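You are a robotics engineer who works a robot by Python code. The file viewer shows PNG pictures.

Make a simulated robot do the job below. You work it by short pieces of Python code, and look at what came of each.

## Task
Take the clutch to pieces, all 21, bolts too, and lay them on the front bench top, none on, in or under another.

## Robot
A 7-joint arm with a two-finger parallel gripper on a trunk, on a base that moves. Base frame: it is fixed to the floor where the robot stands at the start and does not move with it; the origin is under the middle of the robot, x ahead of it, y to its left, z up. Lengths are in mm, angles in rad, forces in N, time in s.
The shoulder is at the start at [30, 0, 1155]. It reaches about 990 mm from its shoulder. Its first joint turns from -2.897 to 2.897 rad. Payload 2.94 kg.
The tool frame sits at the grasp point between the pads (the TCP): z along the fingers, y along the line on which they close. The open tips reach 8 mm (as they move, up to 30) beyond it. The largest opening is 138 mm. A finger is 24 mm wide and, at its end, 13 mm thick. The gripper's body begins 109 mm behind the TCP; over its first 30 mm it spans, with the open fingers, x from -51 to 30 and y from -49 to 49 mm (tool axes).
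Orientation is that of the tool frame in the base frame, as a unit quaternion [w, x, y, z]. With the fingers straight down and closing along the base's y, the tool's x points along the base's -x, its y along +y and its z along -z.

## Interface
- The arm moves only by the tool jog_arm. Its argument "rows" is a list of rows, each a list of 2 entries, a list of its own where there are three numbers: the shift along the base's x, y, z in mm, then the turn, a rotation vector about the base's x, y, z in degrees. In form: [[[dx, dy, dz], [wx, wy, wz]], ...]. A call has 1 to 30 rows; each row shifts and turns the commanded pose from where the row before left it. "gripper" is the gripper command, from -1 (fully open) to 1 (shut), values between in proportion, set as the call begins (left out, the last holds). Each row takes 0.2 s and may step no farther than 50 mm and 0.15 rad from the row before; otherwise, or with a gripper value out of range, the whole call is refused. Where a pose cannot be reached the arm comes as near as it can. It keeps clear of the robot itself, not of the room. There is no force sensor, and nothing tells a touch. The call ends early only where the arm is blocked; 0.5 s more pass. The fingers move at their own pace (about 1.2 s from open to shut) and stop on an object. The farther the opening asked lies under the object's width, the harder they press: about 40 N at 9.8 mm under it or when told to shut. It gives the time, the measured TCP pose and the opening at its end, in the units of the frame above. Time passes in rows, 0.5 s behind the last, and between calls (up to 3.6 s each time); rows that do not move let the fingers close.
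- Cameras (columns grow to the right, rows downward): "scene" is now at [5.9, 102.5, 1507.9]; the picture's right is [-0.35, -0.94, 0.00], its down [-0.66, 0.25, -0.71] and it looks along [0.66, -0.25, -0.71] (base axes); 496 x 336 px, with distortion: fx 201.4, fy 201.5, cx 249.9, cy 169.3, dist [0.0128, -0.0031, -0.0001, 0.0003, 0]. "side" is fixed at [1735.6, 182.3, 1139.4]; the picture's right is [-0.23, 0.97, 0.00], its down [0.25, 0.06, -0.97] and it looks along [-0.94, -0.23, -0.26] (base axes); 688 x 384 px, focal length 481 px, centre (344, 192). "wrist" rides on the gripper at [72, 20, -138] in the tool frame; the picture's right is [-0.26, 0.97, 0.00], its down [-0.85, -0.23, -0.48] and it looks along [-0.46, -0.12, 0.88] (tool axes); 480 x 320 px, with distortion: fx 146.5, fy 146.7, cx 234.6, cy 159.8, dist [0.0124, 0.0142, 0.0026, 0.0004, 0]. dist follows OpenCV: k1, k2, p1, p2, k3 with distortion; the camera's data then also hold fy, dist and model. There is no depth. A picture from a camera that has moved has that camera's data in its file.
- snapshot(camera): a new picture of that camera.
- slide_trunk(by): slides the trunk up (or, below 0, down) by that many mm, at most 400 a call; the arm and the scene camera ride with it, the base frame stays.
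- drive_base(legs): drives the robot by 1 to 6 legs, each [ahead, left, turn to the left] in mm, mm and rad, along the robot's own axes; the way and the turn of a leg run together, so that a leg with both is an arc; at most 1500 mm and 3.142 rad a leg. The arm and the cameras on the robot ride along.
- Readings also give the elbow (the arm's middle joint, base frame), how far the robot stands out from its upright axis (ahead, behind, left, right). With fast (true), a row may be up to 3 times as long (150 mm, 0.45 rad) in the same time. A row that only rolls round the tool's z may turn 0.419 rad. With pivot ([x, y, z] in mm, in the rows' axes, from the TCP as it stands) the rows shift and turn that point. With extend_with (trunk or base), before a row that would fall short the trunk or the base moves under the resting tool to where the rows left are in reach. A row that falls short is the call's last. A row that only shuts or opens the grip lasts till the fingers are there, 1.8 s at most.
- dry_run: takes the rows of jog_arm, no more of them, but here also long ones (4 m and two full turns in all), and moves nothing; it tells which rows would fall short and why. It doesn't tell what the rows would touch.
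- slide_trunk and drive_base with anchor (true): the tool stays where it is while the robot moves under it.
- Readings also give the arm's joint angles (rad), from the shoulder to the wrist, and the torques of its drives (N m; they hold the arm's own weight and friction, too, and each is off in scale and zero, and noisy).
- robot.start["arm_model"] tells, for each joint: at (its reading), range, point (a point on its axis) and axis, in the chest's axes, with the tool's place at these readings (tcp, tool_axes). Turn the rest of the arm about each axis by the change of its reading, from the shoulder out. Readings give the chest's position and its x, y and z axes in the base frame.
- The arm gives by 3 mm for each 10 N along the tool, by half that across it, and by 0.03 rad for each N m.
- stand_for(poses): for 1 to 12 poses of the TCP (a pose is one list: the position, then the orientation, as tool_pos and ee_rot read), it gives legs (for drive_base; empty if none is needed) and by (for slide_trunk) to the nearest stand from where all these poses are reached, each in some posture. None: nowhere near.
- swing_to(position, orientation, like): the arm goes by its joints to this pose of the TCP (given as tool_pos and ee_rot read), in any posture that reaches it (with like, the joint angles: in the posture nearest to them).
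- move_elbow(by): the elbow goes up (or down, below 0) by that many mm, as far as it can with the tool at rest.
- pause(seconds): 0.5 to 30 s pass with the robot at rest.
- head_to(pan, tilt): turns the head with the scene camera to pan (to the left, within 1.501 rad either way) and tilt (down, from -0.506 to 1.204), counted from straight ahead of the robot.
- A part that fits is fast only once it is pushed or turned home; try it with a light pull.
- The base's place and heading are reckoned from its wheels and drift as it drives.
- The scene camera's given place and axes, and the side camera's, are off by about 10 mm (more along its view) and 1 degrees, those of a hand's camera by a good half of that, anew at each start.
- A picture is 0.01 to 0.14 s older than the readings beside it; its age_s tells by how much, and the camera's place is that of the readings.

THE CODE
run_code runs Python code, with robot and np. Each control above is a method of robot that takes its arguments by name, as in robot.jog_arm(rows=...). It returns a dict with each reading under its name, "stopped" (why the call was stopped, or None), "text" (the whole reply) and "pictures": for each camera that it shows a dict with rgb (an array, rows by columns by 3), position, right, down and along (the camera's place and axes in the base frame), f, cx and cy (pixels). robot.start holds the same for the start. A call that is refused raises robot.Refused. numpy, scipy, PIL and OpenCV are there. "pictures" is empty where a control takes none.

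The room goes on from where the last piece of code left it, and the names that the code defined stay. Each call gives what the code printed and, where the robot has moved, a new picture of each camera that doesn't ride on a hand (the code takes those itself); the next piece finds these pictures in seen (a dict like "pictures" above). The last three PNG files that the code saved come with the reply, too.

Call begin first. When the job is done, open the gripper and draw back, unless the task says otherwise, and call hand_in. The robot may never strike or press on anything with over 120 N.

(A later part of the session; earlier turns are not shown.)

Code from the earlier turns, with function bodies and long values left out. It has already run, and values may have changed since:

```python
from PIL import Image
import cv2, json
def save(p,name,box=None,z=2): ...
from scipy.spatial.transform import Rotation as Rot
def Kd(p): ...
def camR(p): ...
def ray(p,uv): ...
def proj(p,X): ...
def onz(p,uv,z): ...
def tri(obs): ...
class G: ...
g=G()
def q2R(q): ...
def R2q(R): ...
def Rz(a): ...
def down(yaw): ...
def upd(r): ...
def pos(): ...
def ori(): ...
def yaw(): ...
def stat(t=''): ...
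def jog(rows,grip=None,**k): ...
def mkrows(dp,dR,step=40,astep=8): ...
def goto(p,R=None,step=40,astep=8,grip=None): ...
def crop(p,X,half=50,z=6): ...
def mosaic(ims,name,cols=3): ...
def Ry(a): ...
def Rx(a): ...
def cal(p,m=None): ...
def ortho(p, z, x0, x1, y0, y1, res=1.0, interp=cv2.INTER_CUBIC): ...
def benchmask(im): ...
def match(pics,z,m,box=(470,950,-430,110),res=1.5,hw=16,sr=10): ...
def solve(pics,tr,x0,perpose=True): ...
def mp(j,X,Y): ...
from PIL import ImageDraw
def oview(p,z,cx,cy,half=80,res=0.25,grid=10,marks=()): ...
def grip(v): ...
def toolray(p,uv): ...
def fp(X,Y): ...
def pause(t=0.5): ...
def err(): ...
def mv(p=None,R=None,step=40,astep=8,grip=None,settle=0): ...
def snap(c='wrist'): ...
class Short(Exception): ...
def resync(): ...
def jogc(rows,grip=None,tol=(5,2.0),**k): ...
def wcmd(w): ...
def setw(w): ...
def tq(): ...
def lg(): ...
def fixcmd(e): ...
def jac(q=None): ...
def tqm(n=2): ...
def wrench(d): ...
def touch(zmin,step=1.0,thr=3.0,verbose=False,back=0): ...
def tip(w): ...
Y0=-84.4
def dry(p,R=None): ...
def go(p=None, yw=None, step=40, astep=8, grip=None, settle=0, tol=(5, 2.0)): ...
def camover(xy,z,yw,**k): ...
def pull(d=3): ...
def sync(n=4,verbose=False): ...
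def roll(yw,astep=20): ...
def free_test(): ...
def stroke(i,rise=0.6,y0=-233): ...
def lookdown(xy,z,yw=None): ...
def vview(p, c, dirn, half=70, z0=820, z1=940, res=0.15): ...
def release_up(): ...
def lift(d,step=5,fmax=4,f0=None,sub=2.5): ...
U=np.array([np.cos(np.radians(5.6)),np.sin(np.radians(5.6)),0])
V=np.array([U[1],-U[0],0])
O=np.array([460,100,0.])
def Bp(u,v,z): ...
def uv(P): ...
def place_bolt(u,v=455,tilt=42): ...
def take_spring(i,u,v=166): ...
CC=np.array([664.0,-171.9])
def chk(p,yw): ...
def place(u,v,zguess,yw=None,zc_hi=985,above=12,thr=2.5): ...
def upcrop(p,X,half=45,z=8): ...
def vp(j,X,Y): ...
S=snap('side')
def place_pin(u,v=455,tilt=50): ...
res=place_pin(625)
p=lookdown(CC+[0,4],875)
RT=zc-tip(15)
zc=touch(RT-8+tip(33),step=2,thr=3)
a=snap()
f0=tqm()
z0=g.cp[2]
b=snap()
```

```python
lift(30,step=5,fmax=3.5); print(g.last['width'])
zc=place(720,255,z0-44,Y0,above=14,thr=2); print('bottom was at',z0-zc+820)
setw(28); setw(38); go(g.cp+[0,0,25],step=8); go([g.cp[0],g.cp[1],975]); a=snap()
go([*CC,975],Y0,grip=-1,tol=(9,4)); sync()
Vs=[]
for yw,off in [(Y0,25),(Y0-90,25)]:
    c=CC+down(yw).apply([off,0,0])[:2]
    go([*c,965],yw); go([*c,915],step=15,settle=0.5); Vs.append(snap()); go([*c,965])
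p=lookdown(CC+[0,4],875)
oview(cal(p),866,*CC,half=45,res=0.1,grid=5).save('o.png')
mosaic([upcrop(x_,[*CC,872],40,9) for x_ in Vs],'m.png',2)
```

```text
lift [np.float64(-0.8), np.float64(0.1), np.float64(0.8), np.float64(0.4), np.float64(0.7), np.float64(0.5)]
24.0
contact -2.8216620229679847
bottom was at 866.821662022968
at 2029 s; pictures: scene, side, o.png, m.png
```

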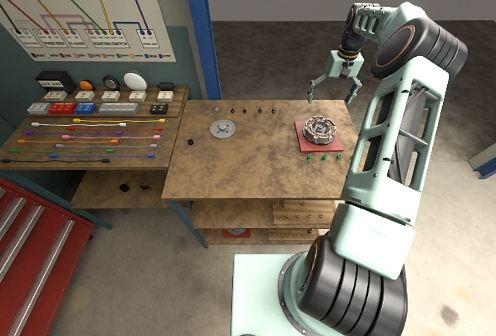

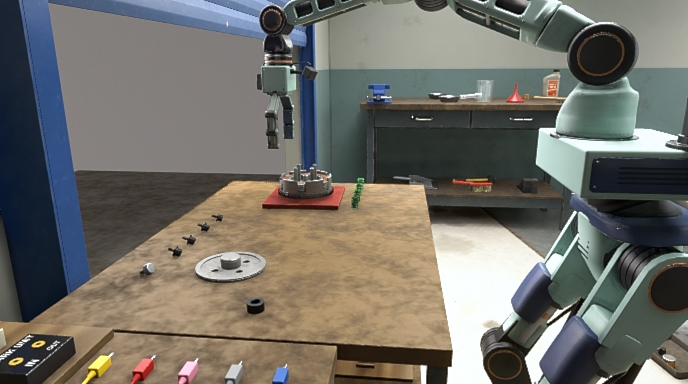

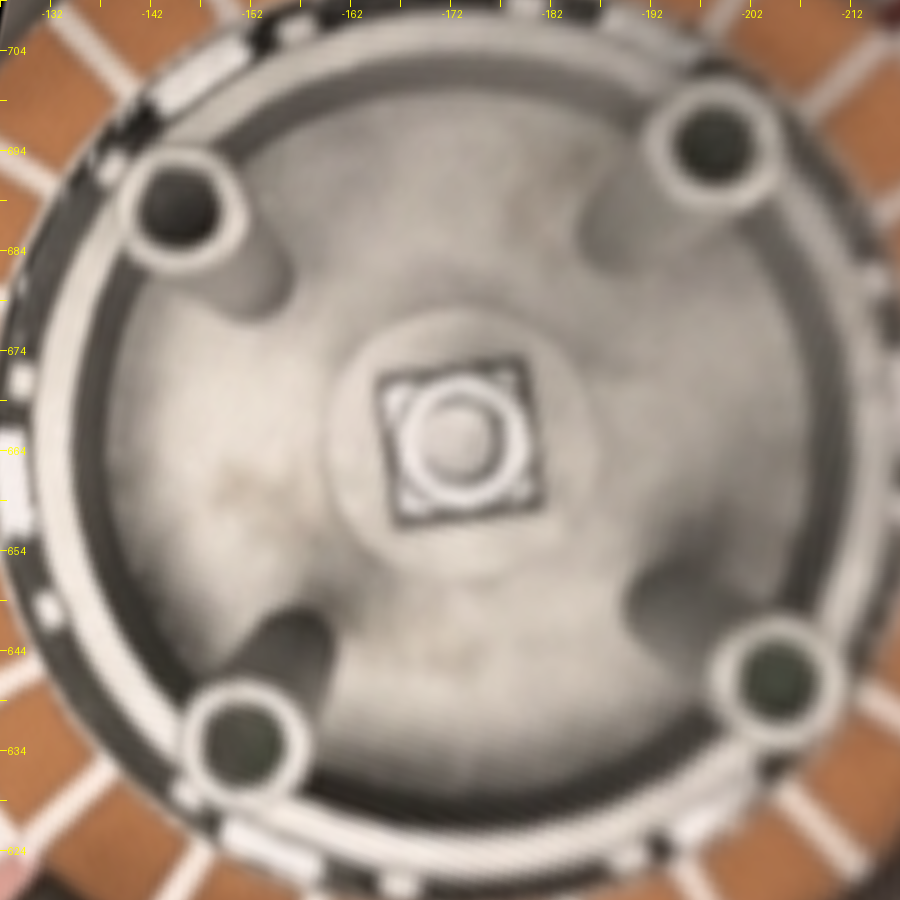

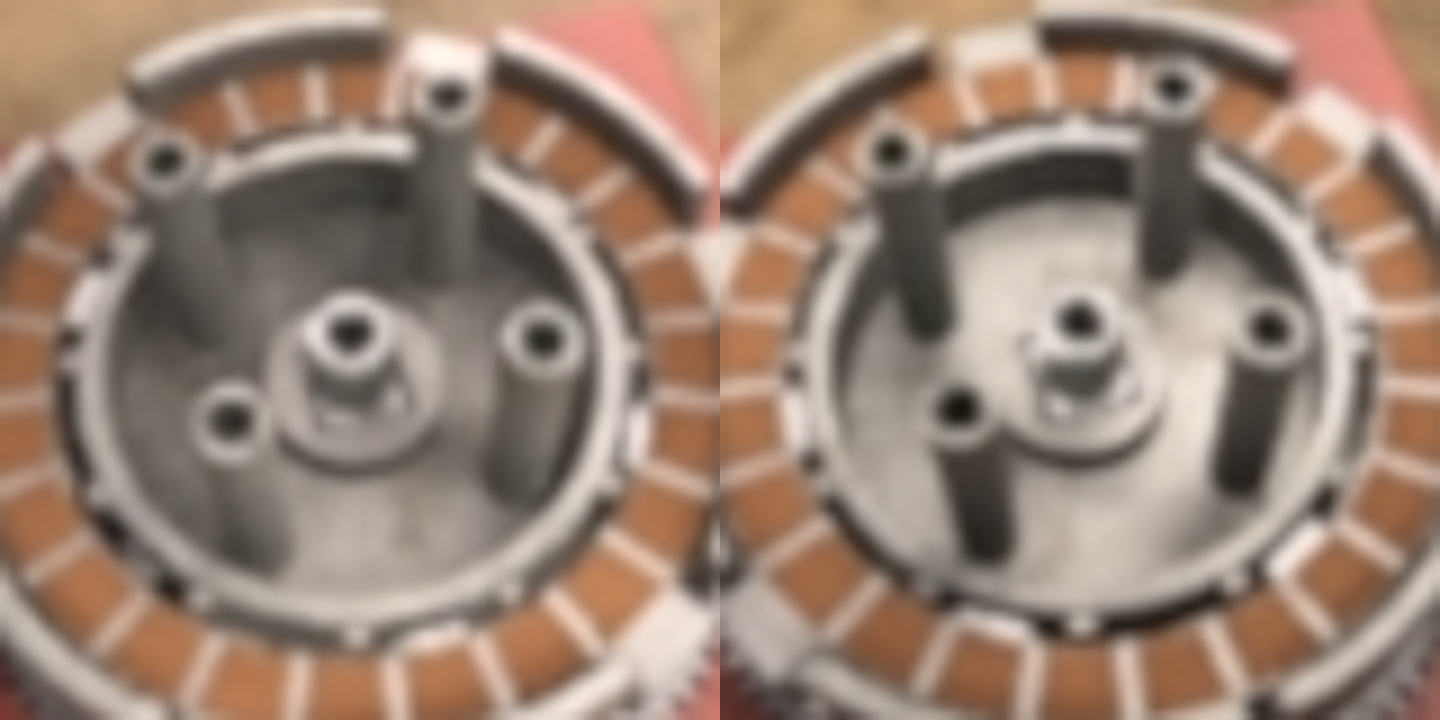

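```python
go([*CC,965],-37.6,grip=wcmd(76)); setw(76); sync(6); assert 74<g.last['width']<78
go([*CC,942],step=10); zc=touch(886+tip(66),step=2,thr=3); assert zc is None,zc
f0=tqm(3); setw(0); print(g.last['width'],g.cp,err(),wrench(tqm()-f0)); z0=g.cp[2]
lift(12,step=1.5,fmax=11,f0=f0); print(err())
S=snap('side'); p=snap()
mosaic([Image.fromarray(S['rgb']).crop((260,120,350,210)).resize((720,720),Image.BICUBIC),Image.fromarray(p['rgb']).crop((165,70,305,210)).resize((720,720),Image.BICUBIC)],'m.png')
```

```text
65.7 [ 664.  -171.9  916. ] (array([-1.7, -0.4, -0.2]), array([ 0.33, -0.11, -0.21])) [ 0.05 -0.23 -2.51  0.19 -0.03  0.02]
lift [np.float64(-3.8), np.float64(-3.7), np.float64(-3.8), np.float64(-3.8), np.float64(-4.2), np.float64(-4.9), np.float64(-4.5), np.float64(-3.9)]
(array([-0.4,  0.8, -0.8]), array([ 0.36, -0.  , -0.1 ]))
at 2065 s; pictures: scene, side, m.png
```

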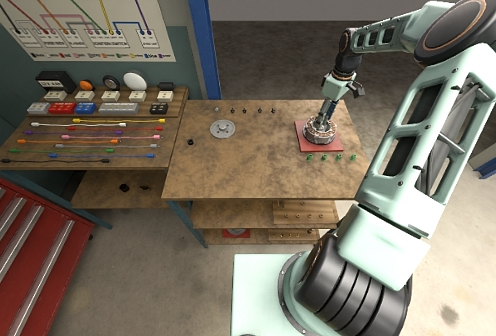

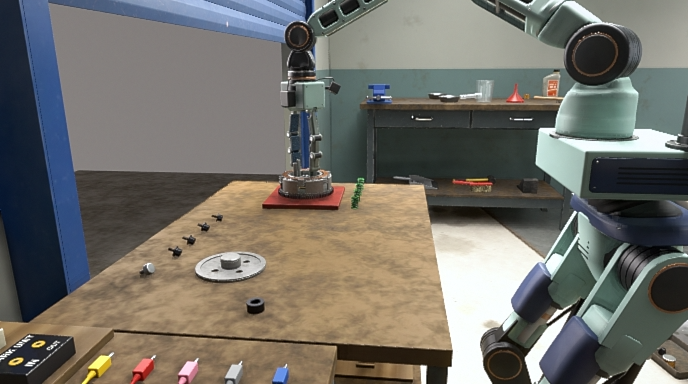

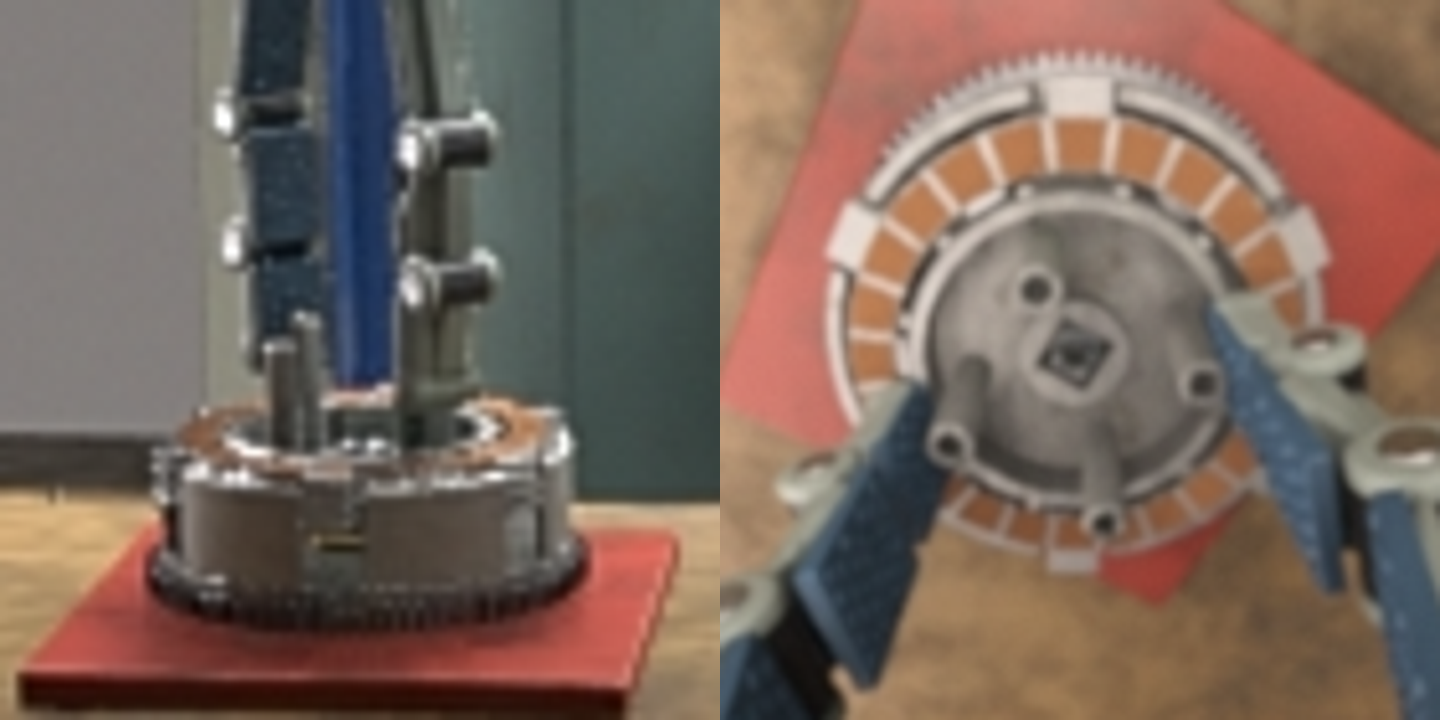

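```python
lift(48,step=3,fmax=9,f0=f0); print(err(),g.last['width'])
go([*CC,985],step=10)
go(Bp(600,205,985),-37.6,step=15); sync(2)
go(Bp(600,205,z0-30+45),step=10); S1=snap('side')
zc=place(600,205,z0-31,zc_hi=g.cp[2],above=12,thr=3.5); print('bottom was at',z0-zc+820,err())
HZ=z0-zc
setw(70); setw(80); go(g.cp+[0,0,35],step=8); go([g.cp[0],g.cp[1],960],grip=-1)
S2=snap('side')
mosaic([Image.fromarray(x_['rgb']).crop((240,205,350,305)).resize((770,700),Image.BICUBIC) for x_ in (S1,S2)],'m.png')
```

```text
lift [np.float64(-3.3), np.float64(-4.2), np.float64(-3.7), np.float64(-3.3), np.float64(-3.4), np.float64(-3.4), np.float64(-3.7), np.float64(-3.5), np.float64(-3.6), np.float64(-3.4), np.float64(-3.4), np.float64(-3.7), np.float64(-3.6), np.float64(-3.4), np.float64(-3.6), np.float64(-3.9)]
(array([-0.6, -1.3, -0.1]), array([ 0.33, -0.11, -0.1 ])) 65.7
contact -3.032007720370416
bottom was at 854.0320077203704 (array([-0.84,  0.47,  0.43]), array([0.15, 0.07, 0.04]))
at 2121 s; pictures: scene, side, m.png
```

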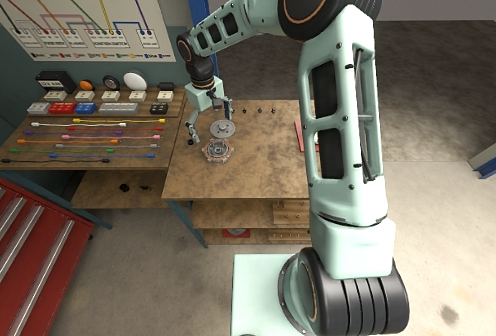

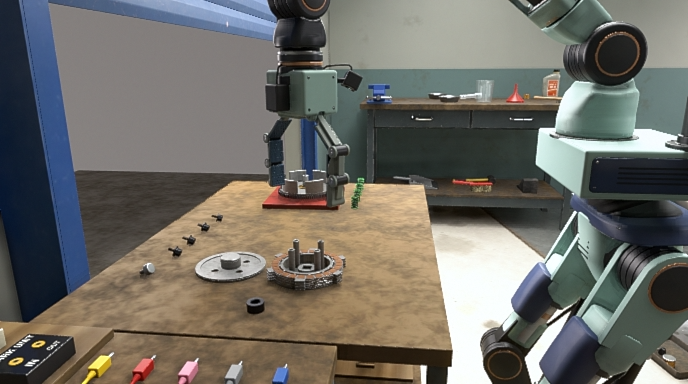

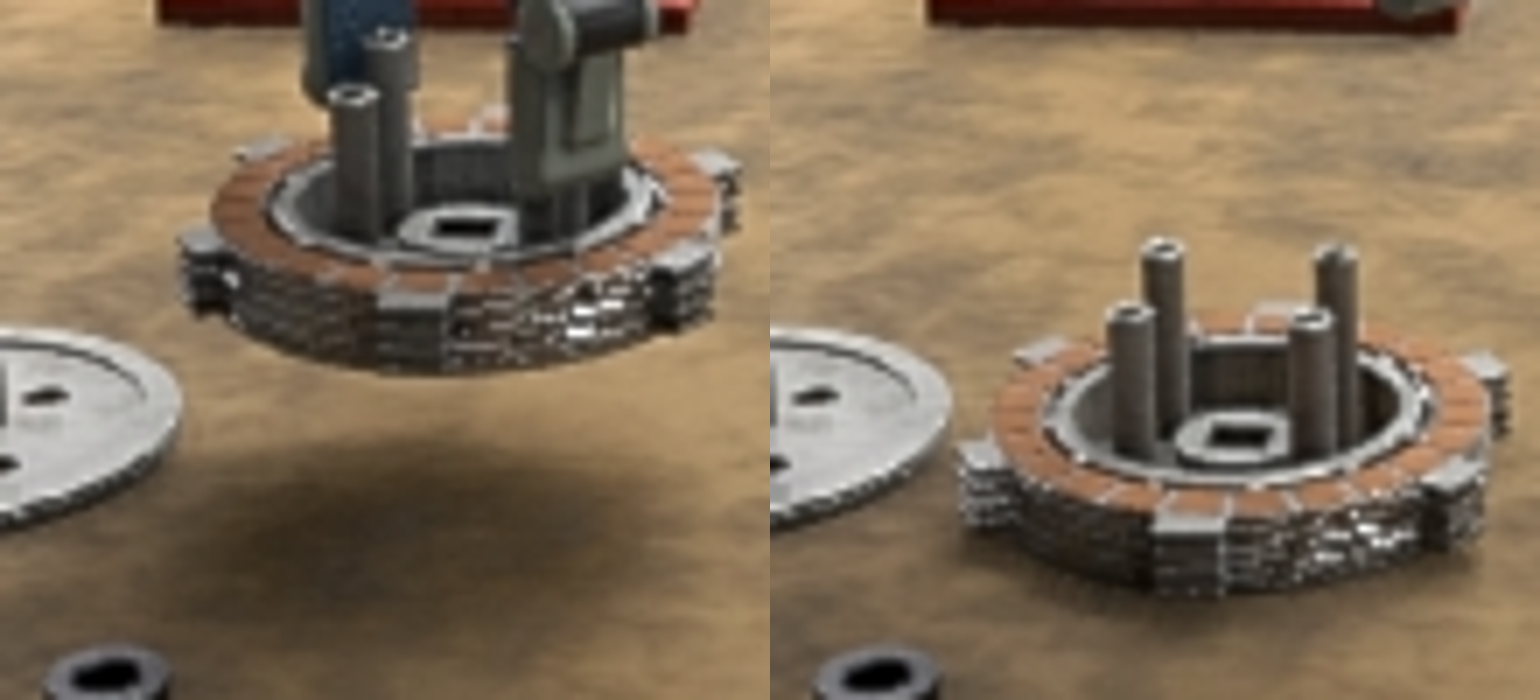

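```python
HC=Bp(600,205,0)[:2]
go([*HC,960],Y0); sync(4)
camover(HC,960,Y0); camover(HC+[0,-10],905,Y0,step=12,settle=0.5); pt=snap(); go([g.cp[0],g.cp[1],960])
go([*HC,930],Y0,settle=0.5); pt2=snap(); go([*HC,930],Y0-90,settle=0.5); pt3=snap()
# low side view from the robot's side: open fingers pass over the pack
go(Bp(600,150,960),Y0)
Rt=Rot.from_rotvec(np.cross([0,0,-1],V)*np.radians(50))*down(Y0)
P=Bp(585,175,885); t=dry(P,Rt); assert 'every row' in t,t
mv(P+[0,0,60],Rt,step=20); mv(P,step=10,settle=0.5); ps=snap(); mv(P+[0,0,75],step=15); mv(Bp(600,150,975),down(Y0))
print(cal(ps)['position'],uv(cal(ps)['position']))
mosaic([oview(cal(x_),841,*HC,half=72,res=0.26,grid=10,marks=[(*HC,.6),(*HC,55.5),(*HC,63)]) for x_ in (pt,pt2,pt3)],'m.png')
vview(cal(ps),HC-55*V[:2],-U,half=80,z0=810,z1=890,res=0.14).save('v.png')
go([*CC,975],Y0); sync(2); p=lookdown(CC+[0,4],885)
oview(cal(p),852,*CC,half=80,res=0.2,grid=5).save('o.png')
```

```text
[1066.18  127.1   918.5 ] [605.94  32.18]
at 2157 s; pictures: scene, side, m.png, v.png, o.png
```

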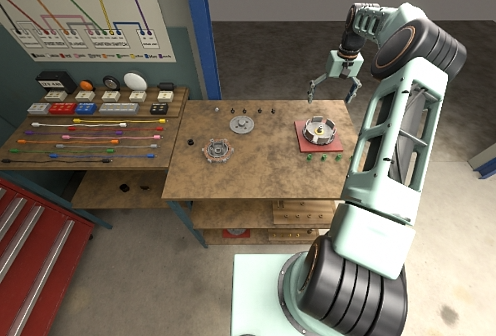

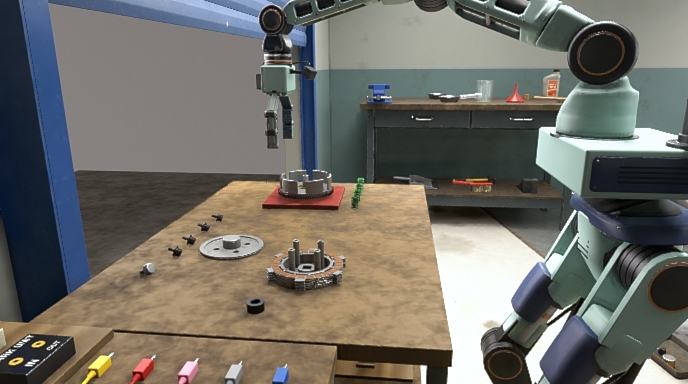

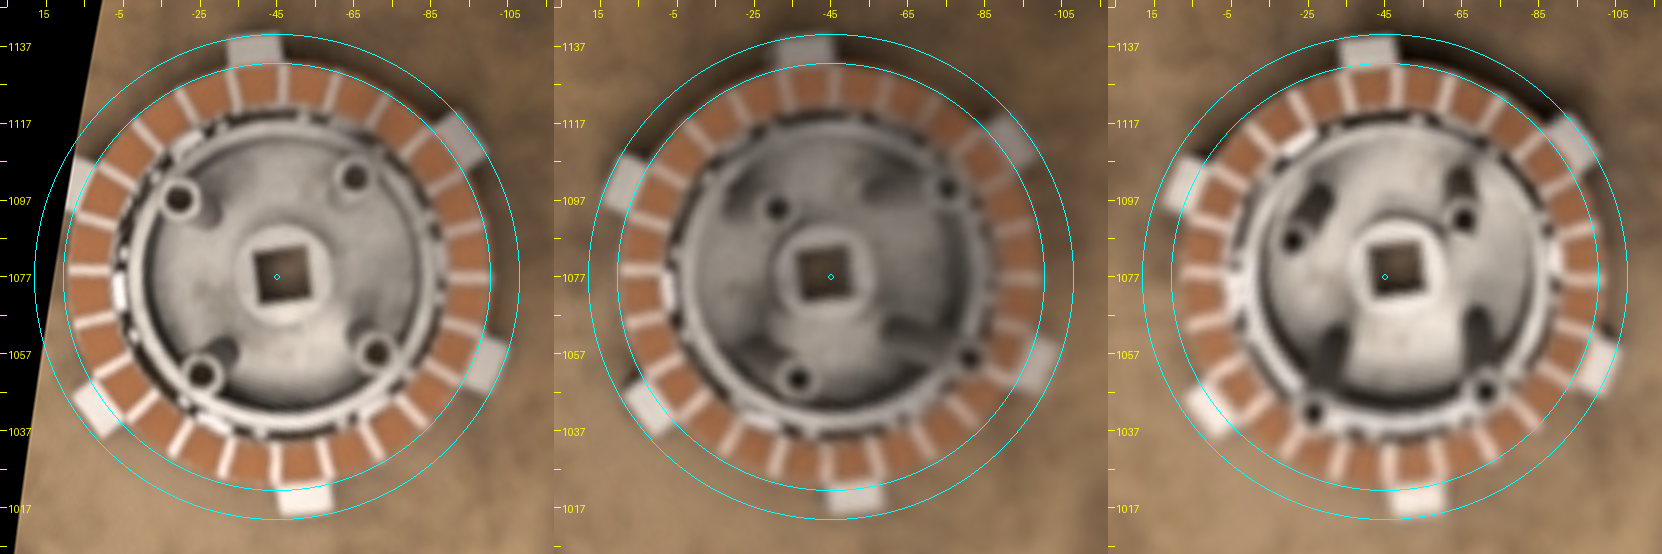

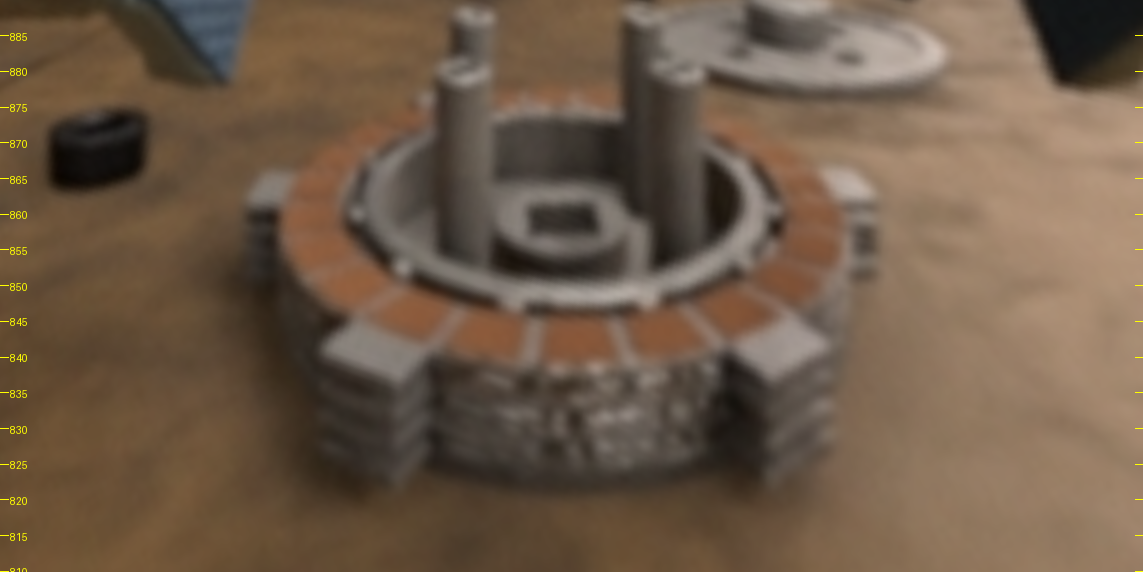

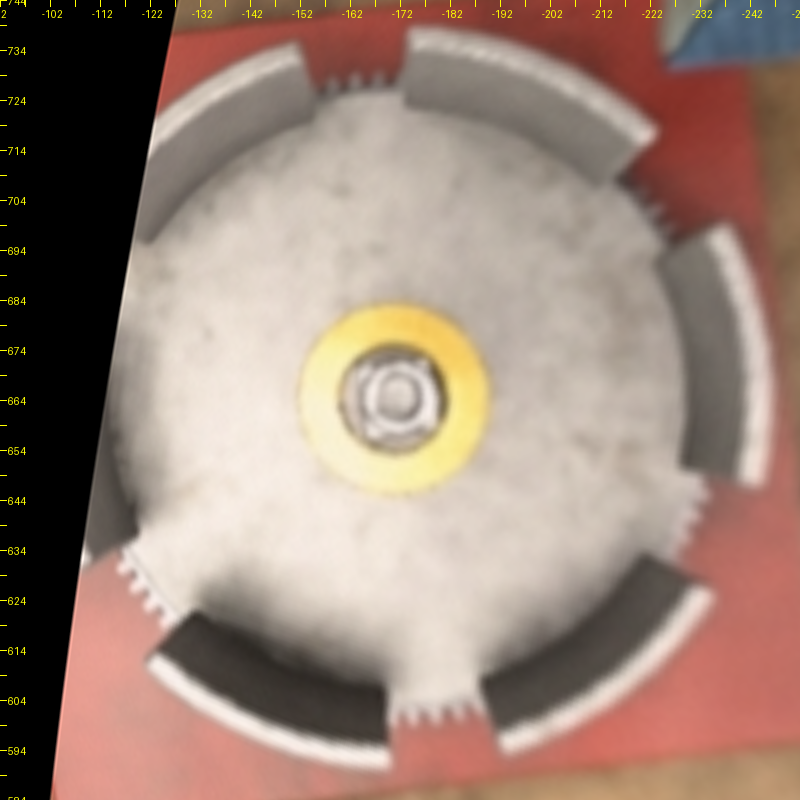

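```python
mosaic([Image.fromarray(x_['rgb']).resize((720,480),Image.BICUBIC) for x_ in (pt,pt2,pt3,ps)],'m.png',2)
for x_ in (pt,pt2,pt3,ps): print(x_['tp'],uv(x_['tp']),x_['w'])
pause(3); S=snap('side'); save(S,'s.png',(130,190,370,330),4)
```

```text
[1066.1 -118.6  904.5] [581.88 276.7 ] 138.0
[1078.1  -42.8  930.5] [601.22 202.43] 138.0
[1077.   -45.1  929.9] [599.9  204.62] 138.0
[1062.5  -16.5  884.9] [588.26 174.74] 138.0
at 2160 s; pictures: scene, side, m.png, s.png
```

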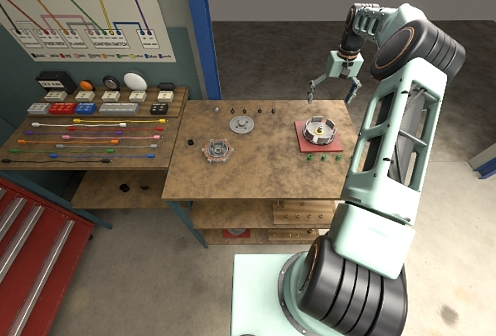

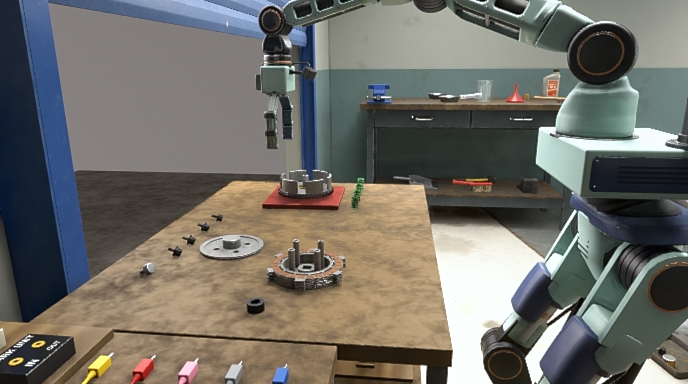

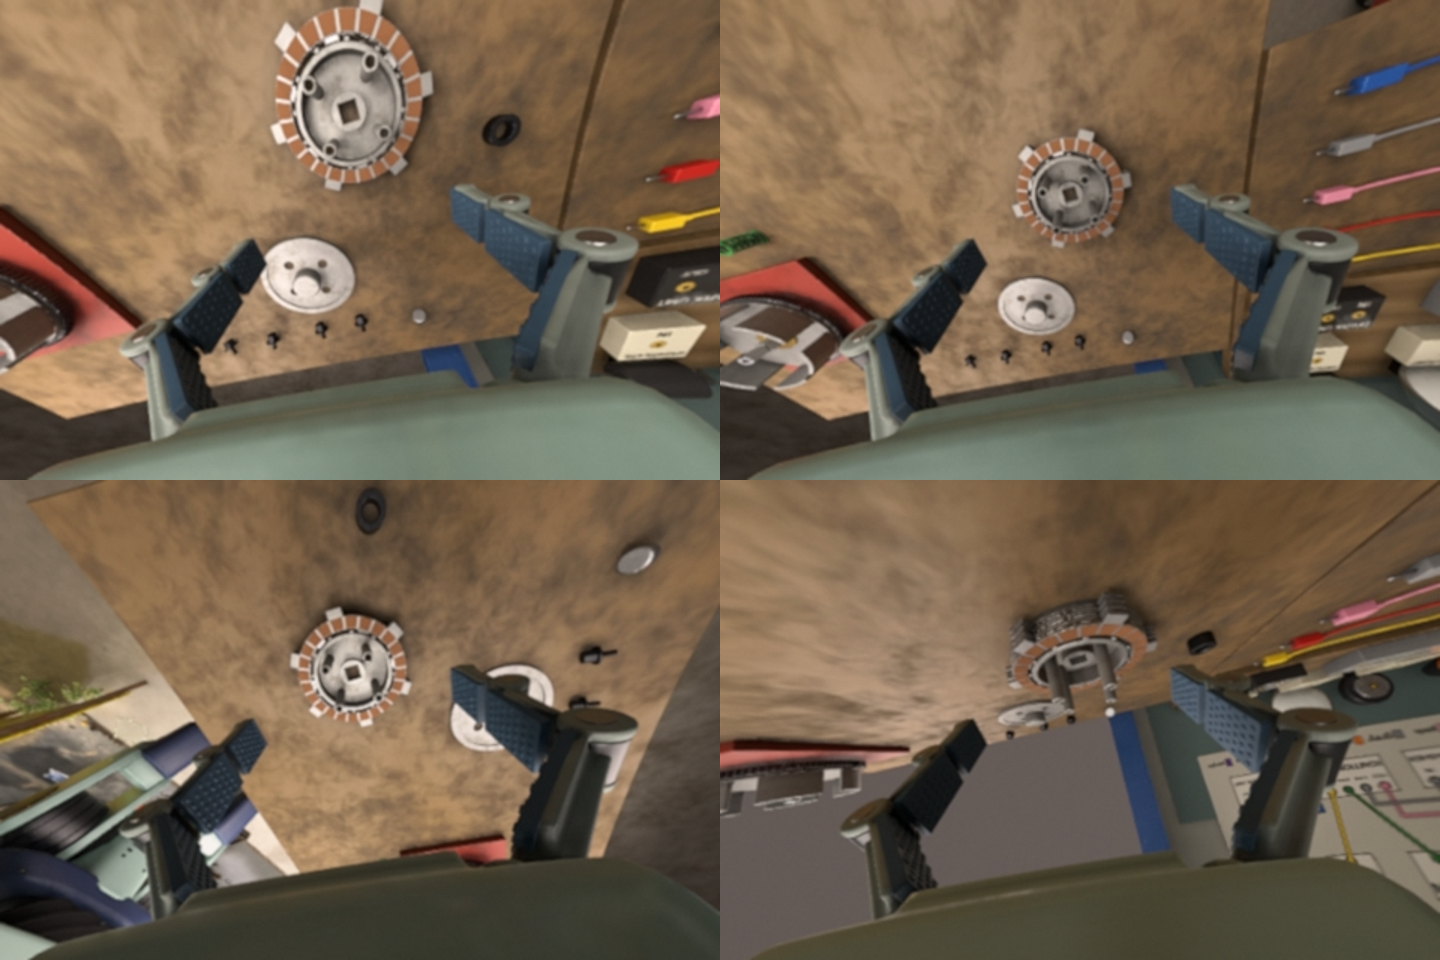

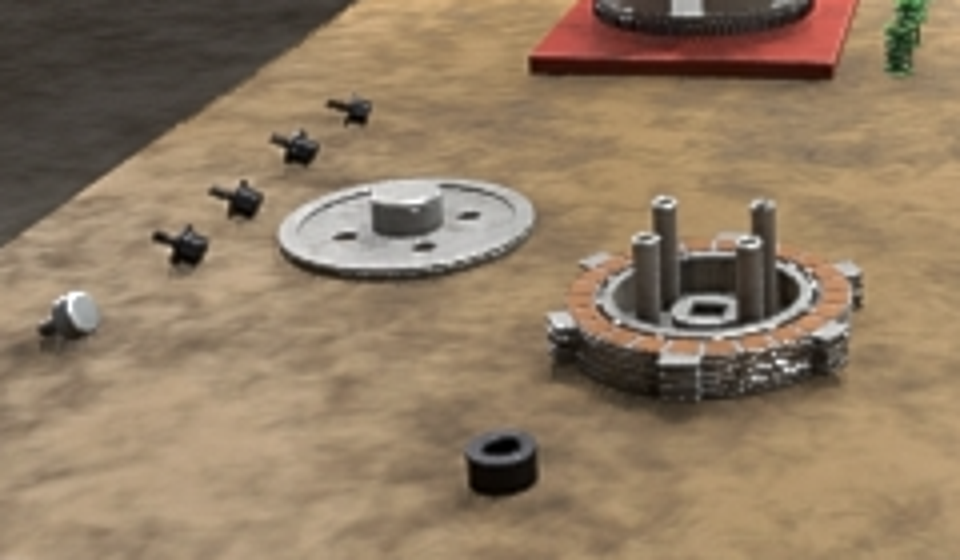

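```python
def bview(p,z=820,u0=-20,u1=805,v0=-20,v1=558,res=0.8,cells=()):
    # bench map as the robot faces it: left = +u, up = +v
    us=np.arange(u1,u0,-res); vs=np.arange(v1,v0,-res); Vv,Uu=np.meshgrid(vs,us,indexing='ij')
    P=(O+[0,0,z]+Uu[...,None]*U+Vv[...,None]*V).reshape(-1,3)
    K,d=Kd(p); Xc=(P-p['position'])@camR(p); zc=np.maximum(Xc[:,2],1e-3); a=Xc[:,0]/zc; b=Xc[:,1]/zc; r2=a*a+b*b; f=1+d[0]*r2+d[1]*r2*r2
    u=K[0,0]*(a*f+2*d[2]*a*b+d[3]*(r2+2*a*a))+K[0,2]; v=K[1,1]*(b*f+d[2]*(r2+2*b*b)+2*d[3]*a*b)+K[1,2]
    im=Image.fromarray(cv2.remap(p['rgb'],u.reshape(Uu.shape).astype(np.float32),v.reshape(Uu.shape).astype(np.float32),cv2.INTER_CUBIC)); dr=ImageDraw.Draw(im)
    for k in range(int(np.ceil(u0/50))*50,int(u1),50): t=(u1-k)/res; dr.line([(t,0),(t,6)],fill='yellow'); dr.text((t-8,8),str(k),fill='yellow')
    for k in range(int(np.ceil(v0/50))*50,int(v1),50): t=(v1-k)/res; dr.line([(0,t),(6,t)],fill='yellow'); dr.text((8,t-5),str(k),fill='yellow')
    for c in cells:
        x_,y_,r_=(u1-c[0])/res,(v1-c[1])/res,(c[2] if len(c)>2 else 62.5)/res; dr.ellipse([x_-r_,y_-r_,x_+r_,y_+r_],outline='cyan')
    return im
def touch_fine(zhi,zlo,thr=3.5):
    go([g.cp[0],g.cp[1],zhi],step=5); t0=tqm(4); L=[]
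    while g.cp[2]>zlo:
        go(g.cp+[0,0,-0.7]); f=wrench(tqm(2)-t0); L.append((g.cp[2],f[2],pos()[2]))
        if f[2]>thr: break
    else: raise Short('no touch')
    L=np.array(L); zs=np.arange(L[-1,0],L[-1,0]+5,0.05)
    cost=[np.sum((np.maximum(0,z-L[:,0])*2.6-L[:,1])**2) for z in zs]; zc=zs[int(np.argmin(cost))]
    print('  touch',np.round(L[-6:,:].T,1).tolist(),'-> %.2f'%zc,'moment',f[3:])
    return zc
HC=np.array([1077.3,-45.7]); YP=-83.8
go([*HC,975],YP,grip=wcmd(114)); go([*HC,900],step=20); sync(6,True); w=g.last['width']; print(w); assert 112<w<116
zc=touch_fine(845+tip(w),834+tip(w)); top=zc-tip(w); print('top',top)
go([*HC,zc+4]); setw(133); assert g.last['width']>131
zt=top-3.2+tip(124.6); zz=touch(zt+0.01,step=(g.cp[2]-zt)/3-0.01,thr=3); assert zz is None
f0=tqm(3); setw(118); print(g.last['width'],g.cp[2]-tip(g.last['width']),wrench(tqm()-f0),err())
lift(10,step=2,fmax=2.5,f0=f0); print(g.last['width'])
def sidecrop(P,hw=60,hh=45,z=7):
    S=snap('side'); u,v=proj(S,P); u=int(u-4); v=int(v-2)
    return Image.fromarray(S['rgb']).crop((u-hw,v-hh,u+hw,v+hh)).resize((2*hw*z,2*hh*z),Image.BICUBIC)
sidecrop([*HC,845]).save('s.png')
```

```text
sync [-0.98  1.02 -0.28 -0.17  0.1  -0.09]
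113.9
  touch [[858.2, 857.5, 856.8, 856.1, 855.4, 854.7], [0.0, -0.1, 0.3, 2.3, 2.7, 4.3], [857.9, 857.9, 857.1, 857.0, 857.0, 856.8]] -> 856.62 moment [ 0.03  0.06 -0.01]
top 837.7999999999972
126.8 835.5967291033585 [ 0.08  0.03  0.09  0.04 -0.    0.01] (array([-0.4 , -1.  , -0.43]), array([-0.09,  0.08, -0.04]))
lift [np.float64(-0.1), np.float64(-0.2), np.float64(0.6), np.float64(-0.8), np.float64(-0.0)]
126.8
at 2207 s; pictures: scene, side, s.png
```

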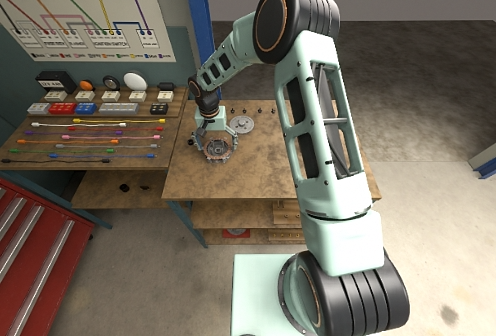

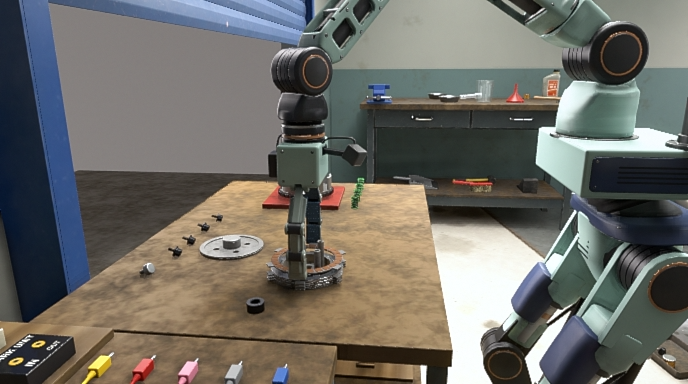

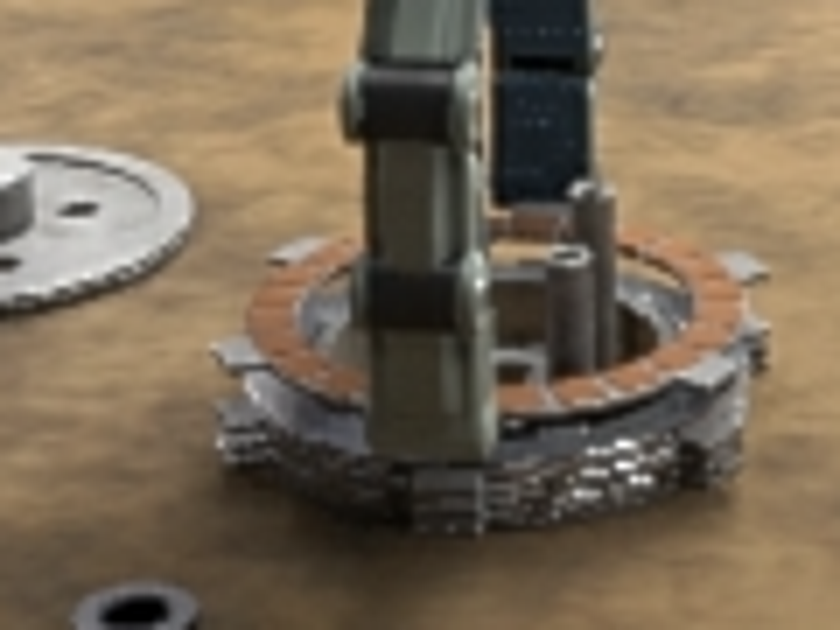

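```python
go([*HC,905],step=4); go(Bp(400,150,1100),Y0,step=20,settle=0.5); print(g.last['width'])
p=snap()
CELLS=[(80,78),(210,78),(340,78),(470,78),(600,72),(716,130),(340,210),(468,212),(350,342)]
bview(cal(p),cells=CELLS).save('o.png')
```

```text
126.8
at 2214 s; pictures: scene, side, o.png
```

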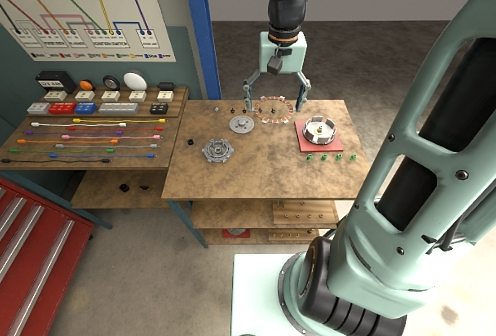

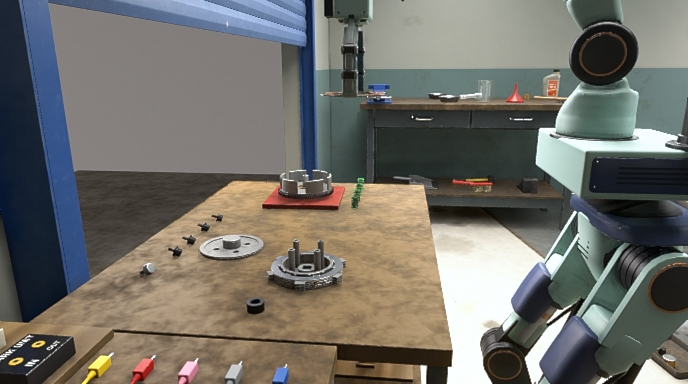

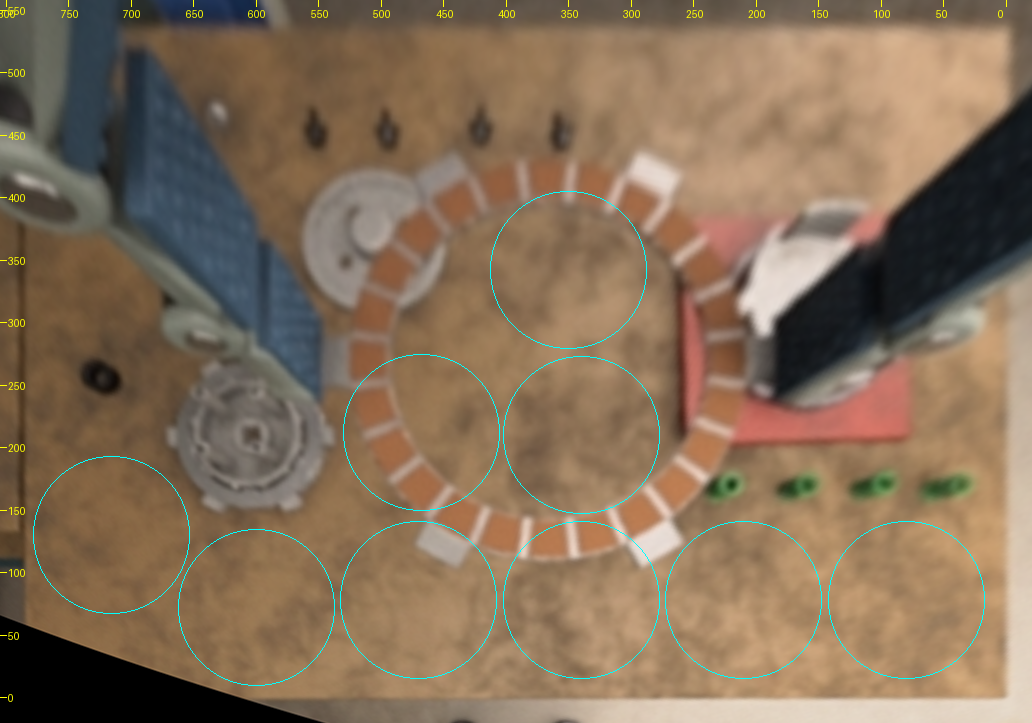

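```python
def place_plate(u,v,yw,dz=0.8):
    w=g.last['width']; zg=820+dz+tip(w)
    zc=place(u,v,zg,yw,zc_hi=930 if g.cp[2]<1000 else 985,above=7,thr=2.5)
    go([g.cp[0],g.cp[1],zc+0.2]); setw(w+4); setw(min(138,w+10)); go(g.cp+[0,0,20],step=7); go([g.cp[0],g.cp[1],935],settle=0.5)
    return snap()
a=place_plate(80,78,Y0+45)
go([*HC,935],YP,grip=-1); sync(3); 
def look_hub():
    camover(HC+[0,-10],935,YP); camover(HC+[0,-10],905,YP,step=12,settle=0.5); p=snap(); go([g.cp[0],g.cp[1],935]); return p
p=look_hub()
mosaic([bview(cal(a),u0=-20,u1=260,v0=-20,v1=260,res=0.4),oview(cal(p),835,*HC,half=70,res=0.2,marks=[(*HC,.6),(*HC,55.5),(*HC,63.4)])],'m.png')
```

```text
contact 0.7549521475735901
at 2246 s; pictures: scene, side, m.png
```

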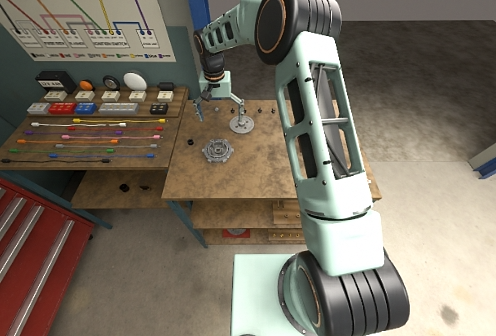

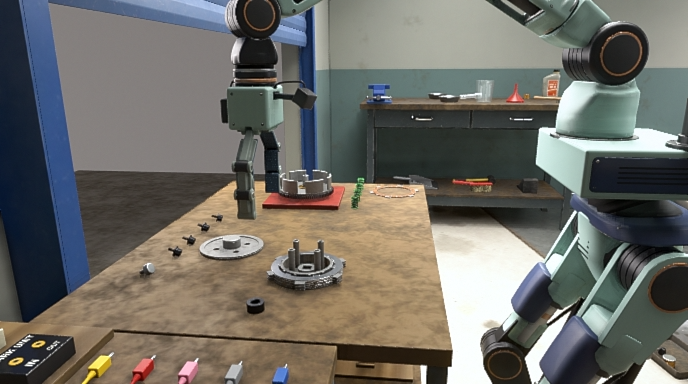

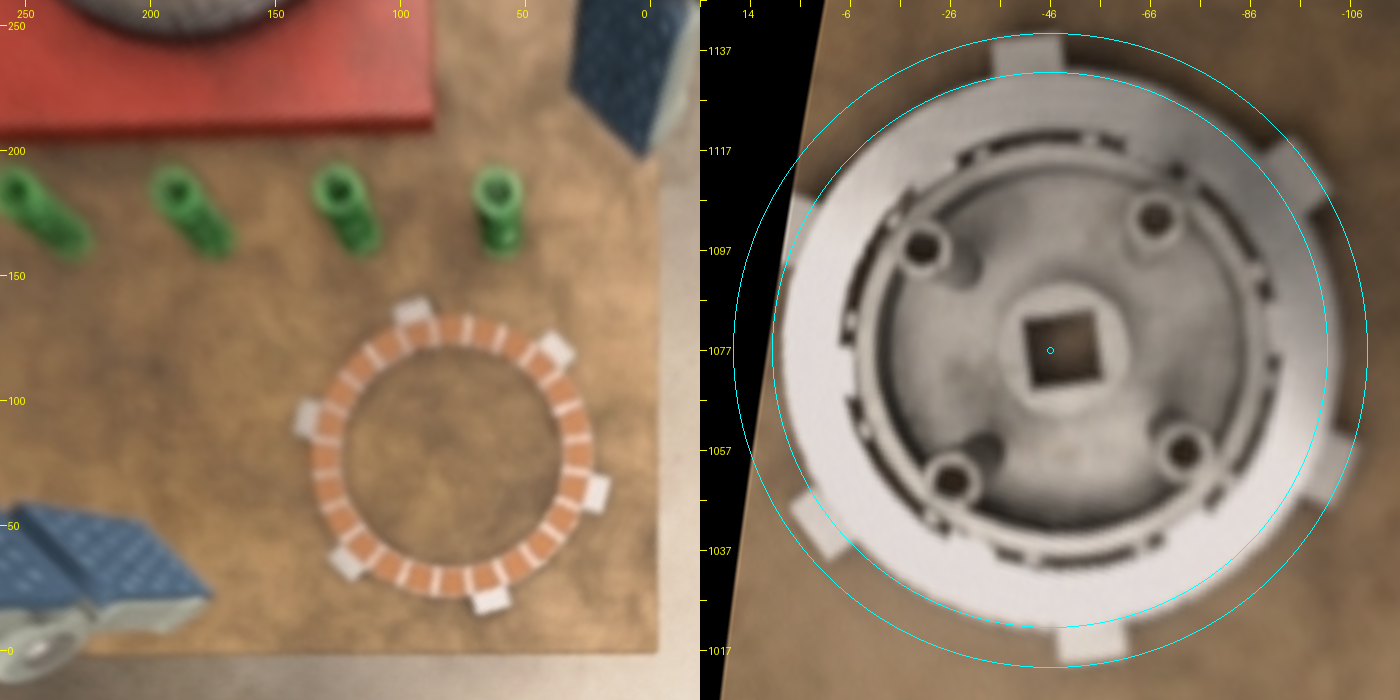

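```python
HC=np.array([1077.5,-46.5])
def grab_steel(topguess,press=0.3):
    go([*HC,935],YP,grip=wcmd(119)); go([*HC,895],step=20); sync(6); w=g.last['width']; assert 117<w<121,w
    zc=touch_fine(topguess+4+tip(w),topguess-4+tip(w)); top=zc-tip(w); print('tab top',top)
    go([*HC,top+tip(112.5)+3]); go([*HC,top+tip(112.5)-press])
    f0=tqm(3); setw(105); print('w',g.last['width'],'tips',g.cp[2]-tip(g.last['width']),wrench(tqm()-f0),err()[0])
    lift(10,step=2,fmax=2.8,f0=f0); print(g.last['width'])
    return top
top=grab_steel(833.3)
p=snap()
mosaic([sidecrop([*HC,845]),crop(cal(p),[*HC,840],70,5)[0].rotate(180).resize((840,840)).crop((0,100,840,730))],'m.png')
```

```text
touch [[852.9, 852.2, 851.5, 850.8, 850.1, 849.4], [-0.3, 0.1, 0.4, 1.4, 2.5, 4.7], [851.6, 851.6, 852.8, 850.6, 850.5, 850.4]] -> 851.21 moment [-0.08 -0.05 -0.01]
tab top 834.1999999999978
w 105.9 tips 831.8363126300454 [-2.12 -0.16  6.07  0.04 -0.27  0.03] [-0.8 -1.4  3.3]
lift [np.float64(2.9), np.float64(0.6), np.float64(1.1), np.float64(0.9), np.float64(0.5)]
104.6
at 2278 s; pictures: scene, side, m.png
```

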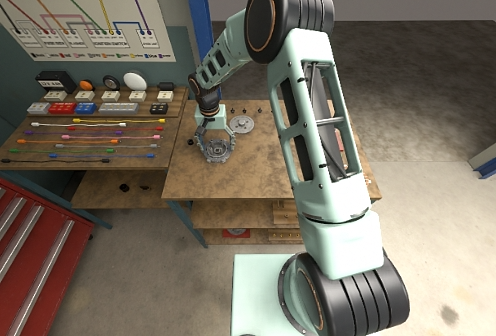

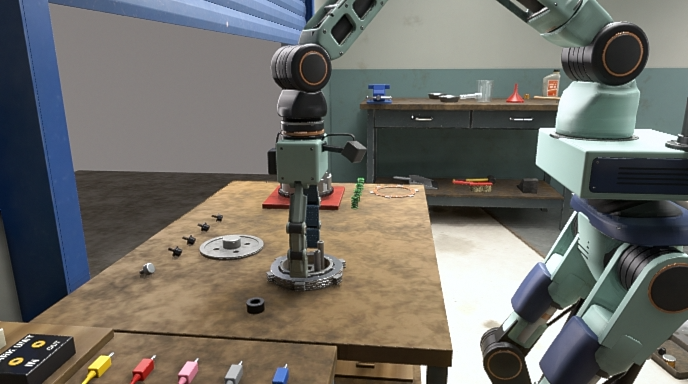

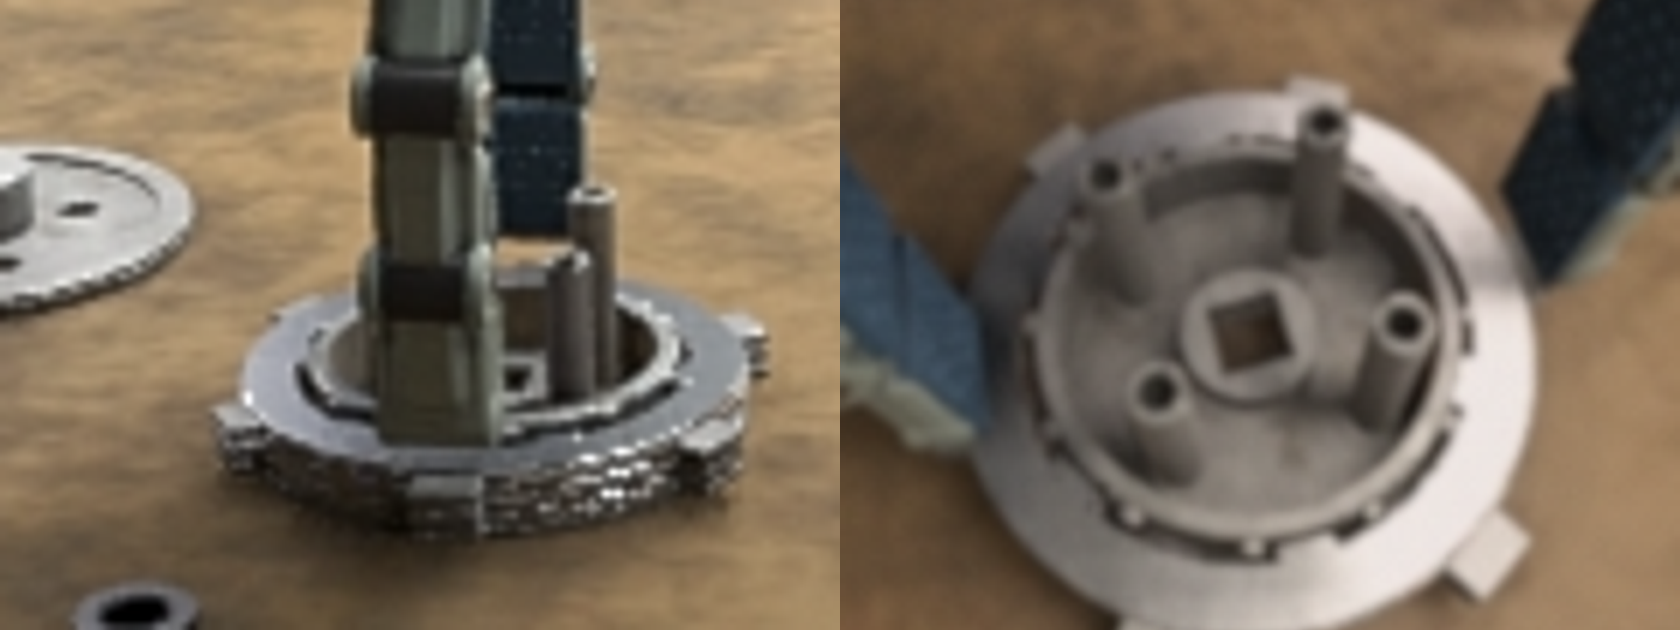

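```python
def grab_steel(topguess,press=1.6,wask=109.5,do_sync=True):
    go([*HC,max(g.cp[2],895)],YP,grip=wcmd(119),step=15); go([*HC,895],step=20); setw(119); sync(6); w=g.last['width']; assert 117<w<121,w
    zc=touch_fine(topguess+4+tip(w),topguess-4+tip(w)); top=zc-tip(w); print('tab top',top)
    go([*HC,top+tip(112.5)+3]); f0=tqm(4); go([*HC,top+tip(112.5)-press]); a=snap()
    setw(wask); pause(); print('w',g.last['width'],'tips',g.cp[2]-tip(g.last['width']),wrench(tqm()-f0),err()[0]); b=snap()
    lift(10,step=2,fmax=2.8,f0=f0); print(g.last['width'])
    return top,a,b
top,a,b=grab_steel(833.8)
p=snap()
mosaic([sidecrop([*HC,845]),crop(cal(p),[*HC,840],70,5)[0].rotate(180).resize((840,840)).crop((0,100,840,730))],'m.png')
mosaic([crop(cal(x_),[*HC,835],70,6)[0].rotate(180) for x_ in (a,b)],'m2.png')
```

```text
touch [[852.7, 852.0, 851.3, 850.6, 849.9, 849.2], [0.1, 0.2, 0.5, 0.3, 1.7, 3.9], [853.3, 853.8, 851.7, 851.7, 851.4, 850.0]] -> 850.66 moment [-0.07 -0.2  -0.  ]
tab top 833.6499999999979
w 109.9 tips 831.2032475322623 [-0.69  0.56  7.06 -0.01 -0.21  0.  ] [-0.2  -0.3   3.95]
lift [np.float64(4.7), np.float64(1.6), np.float64(0.4), np.float64(0.5), np.float64(0.5)]
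109.2
at 2312 s; pictures: scene, side, m.png, m2.png
```

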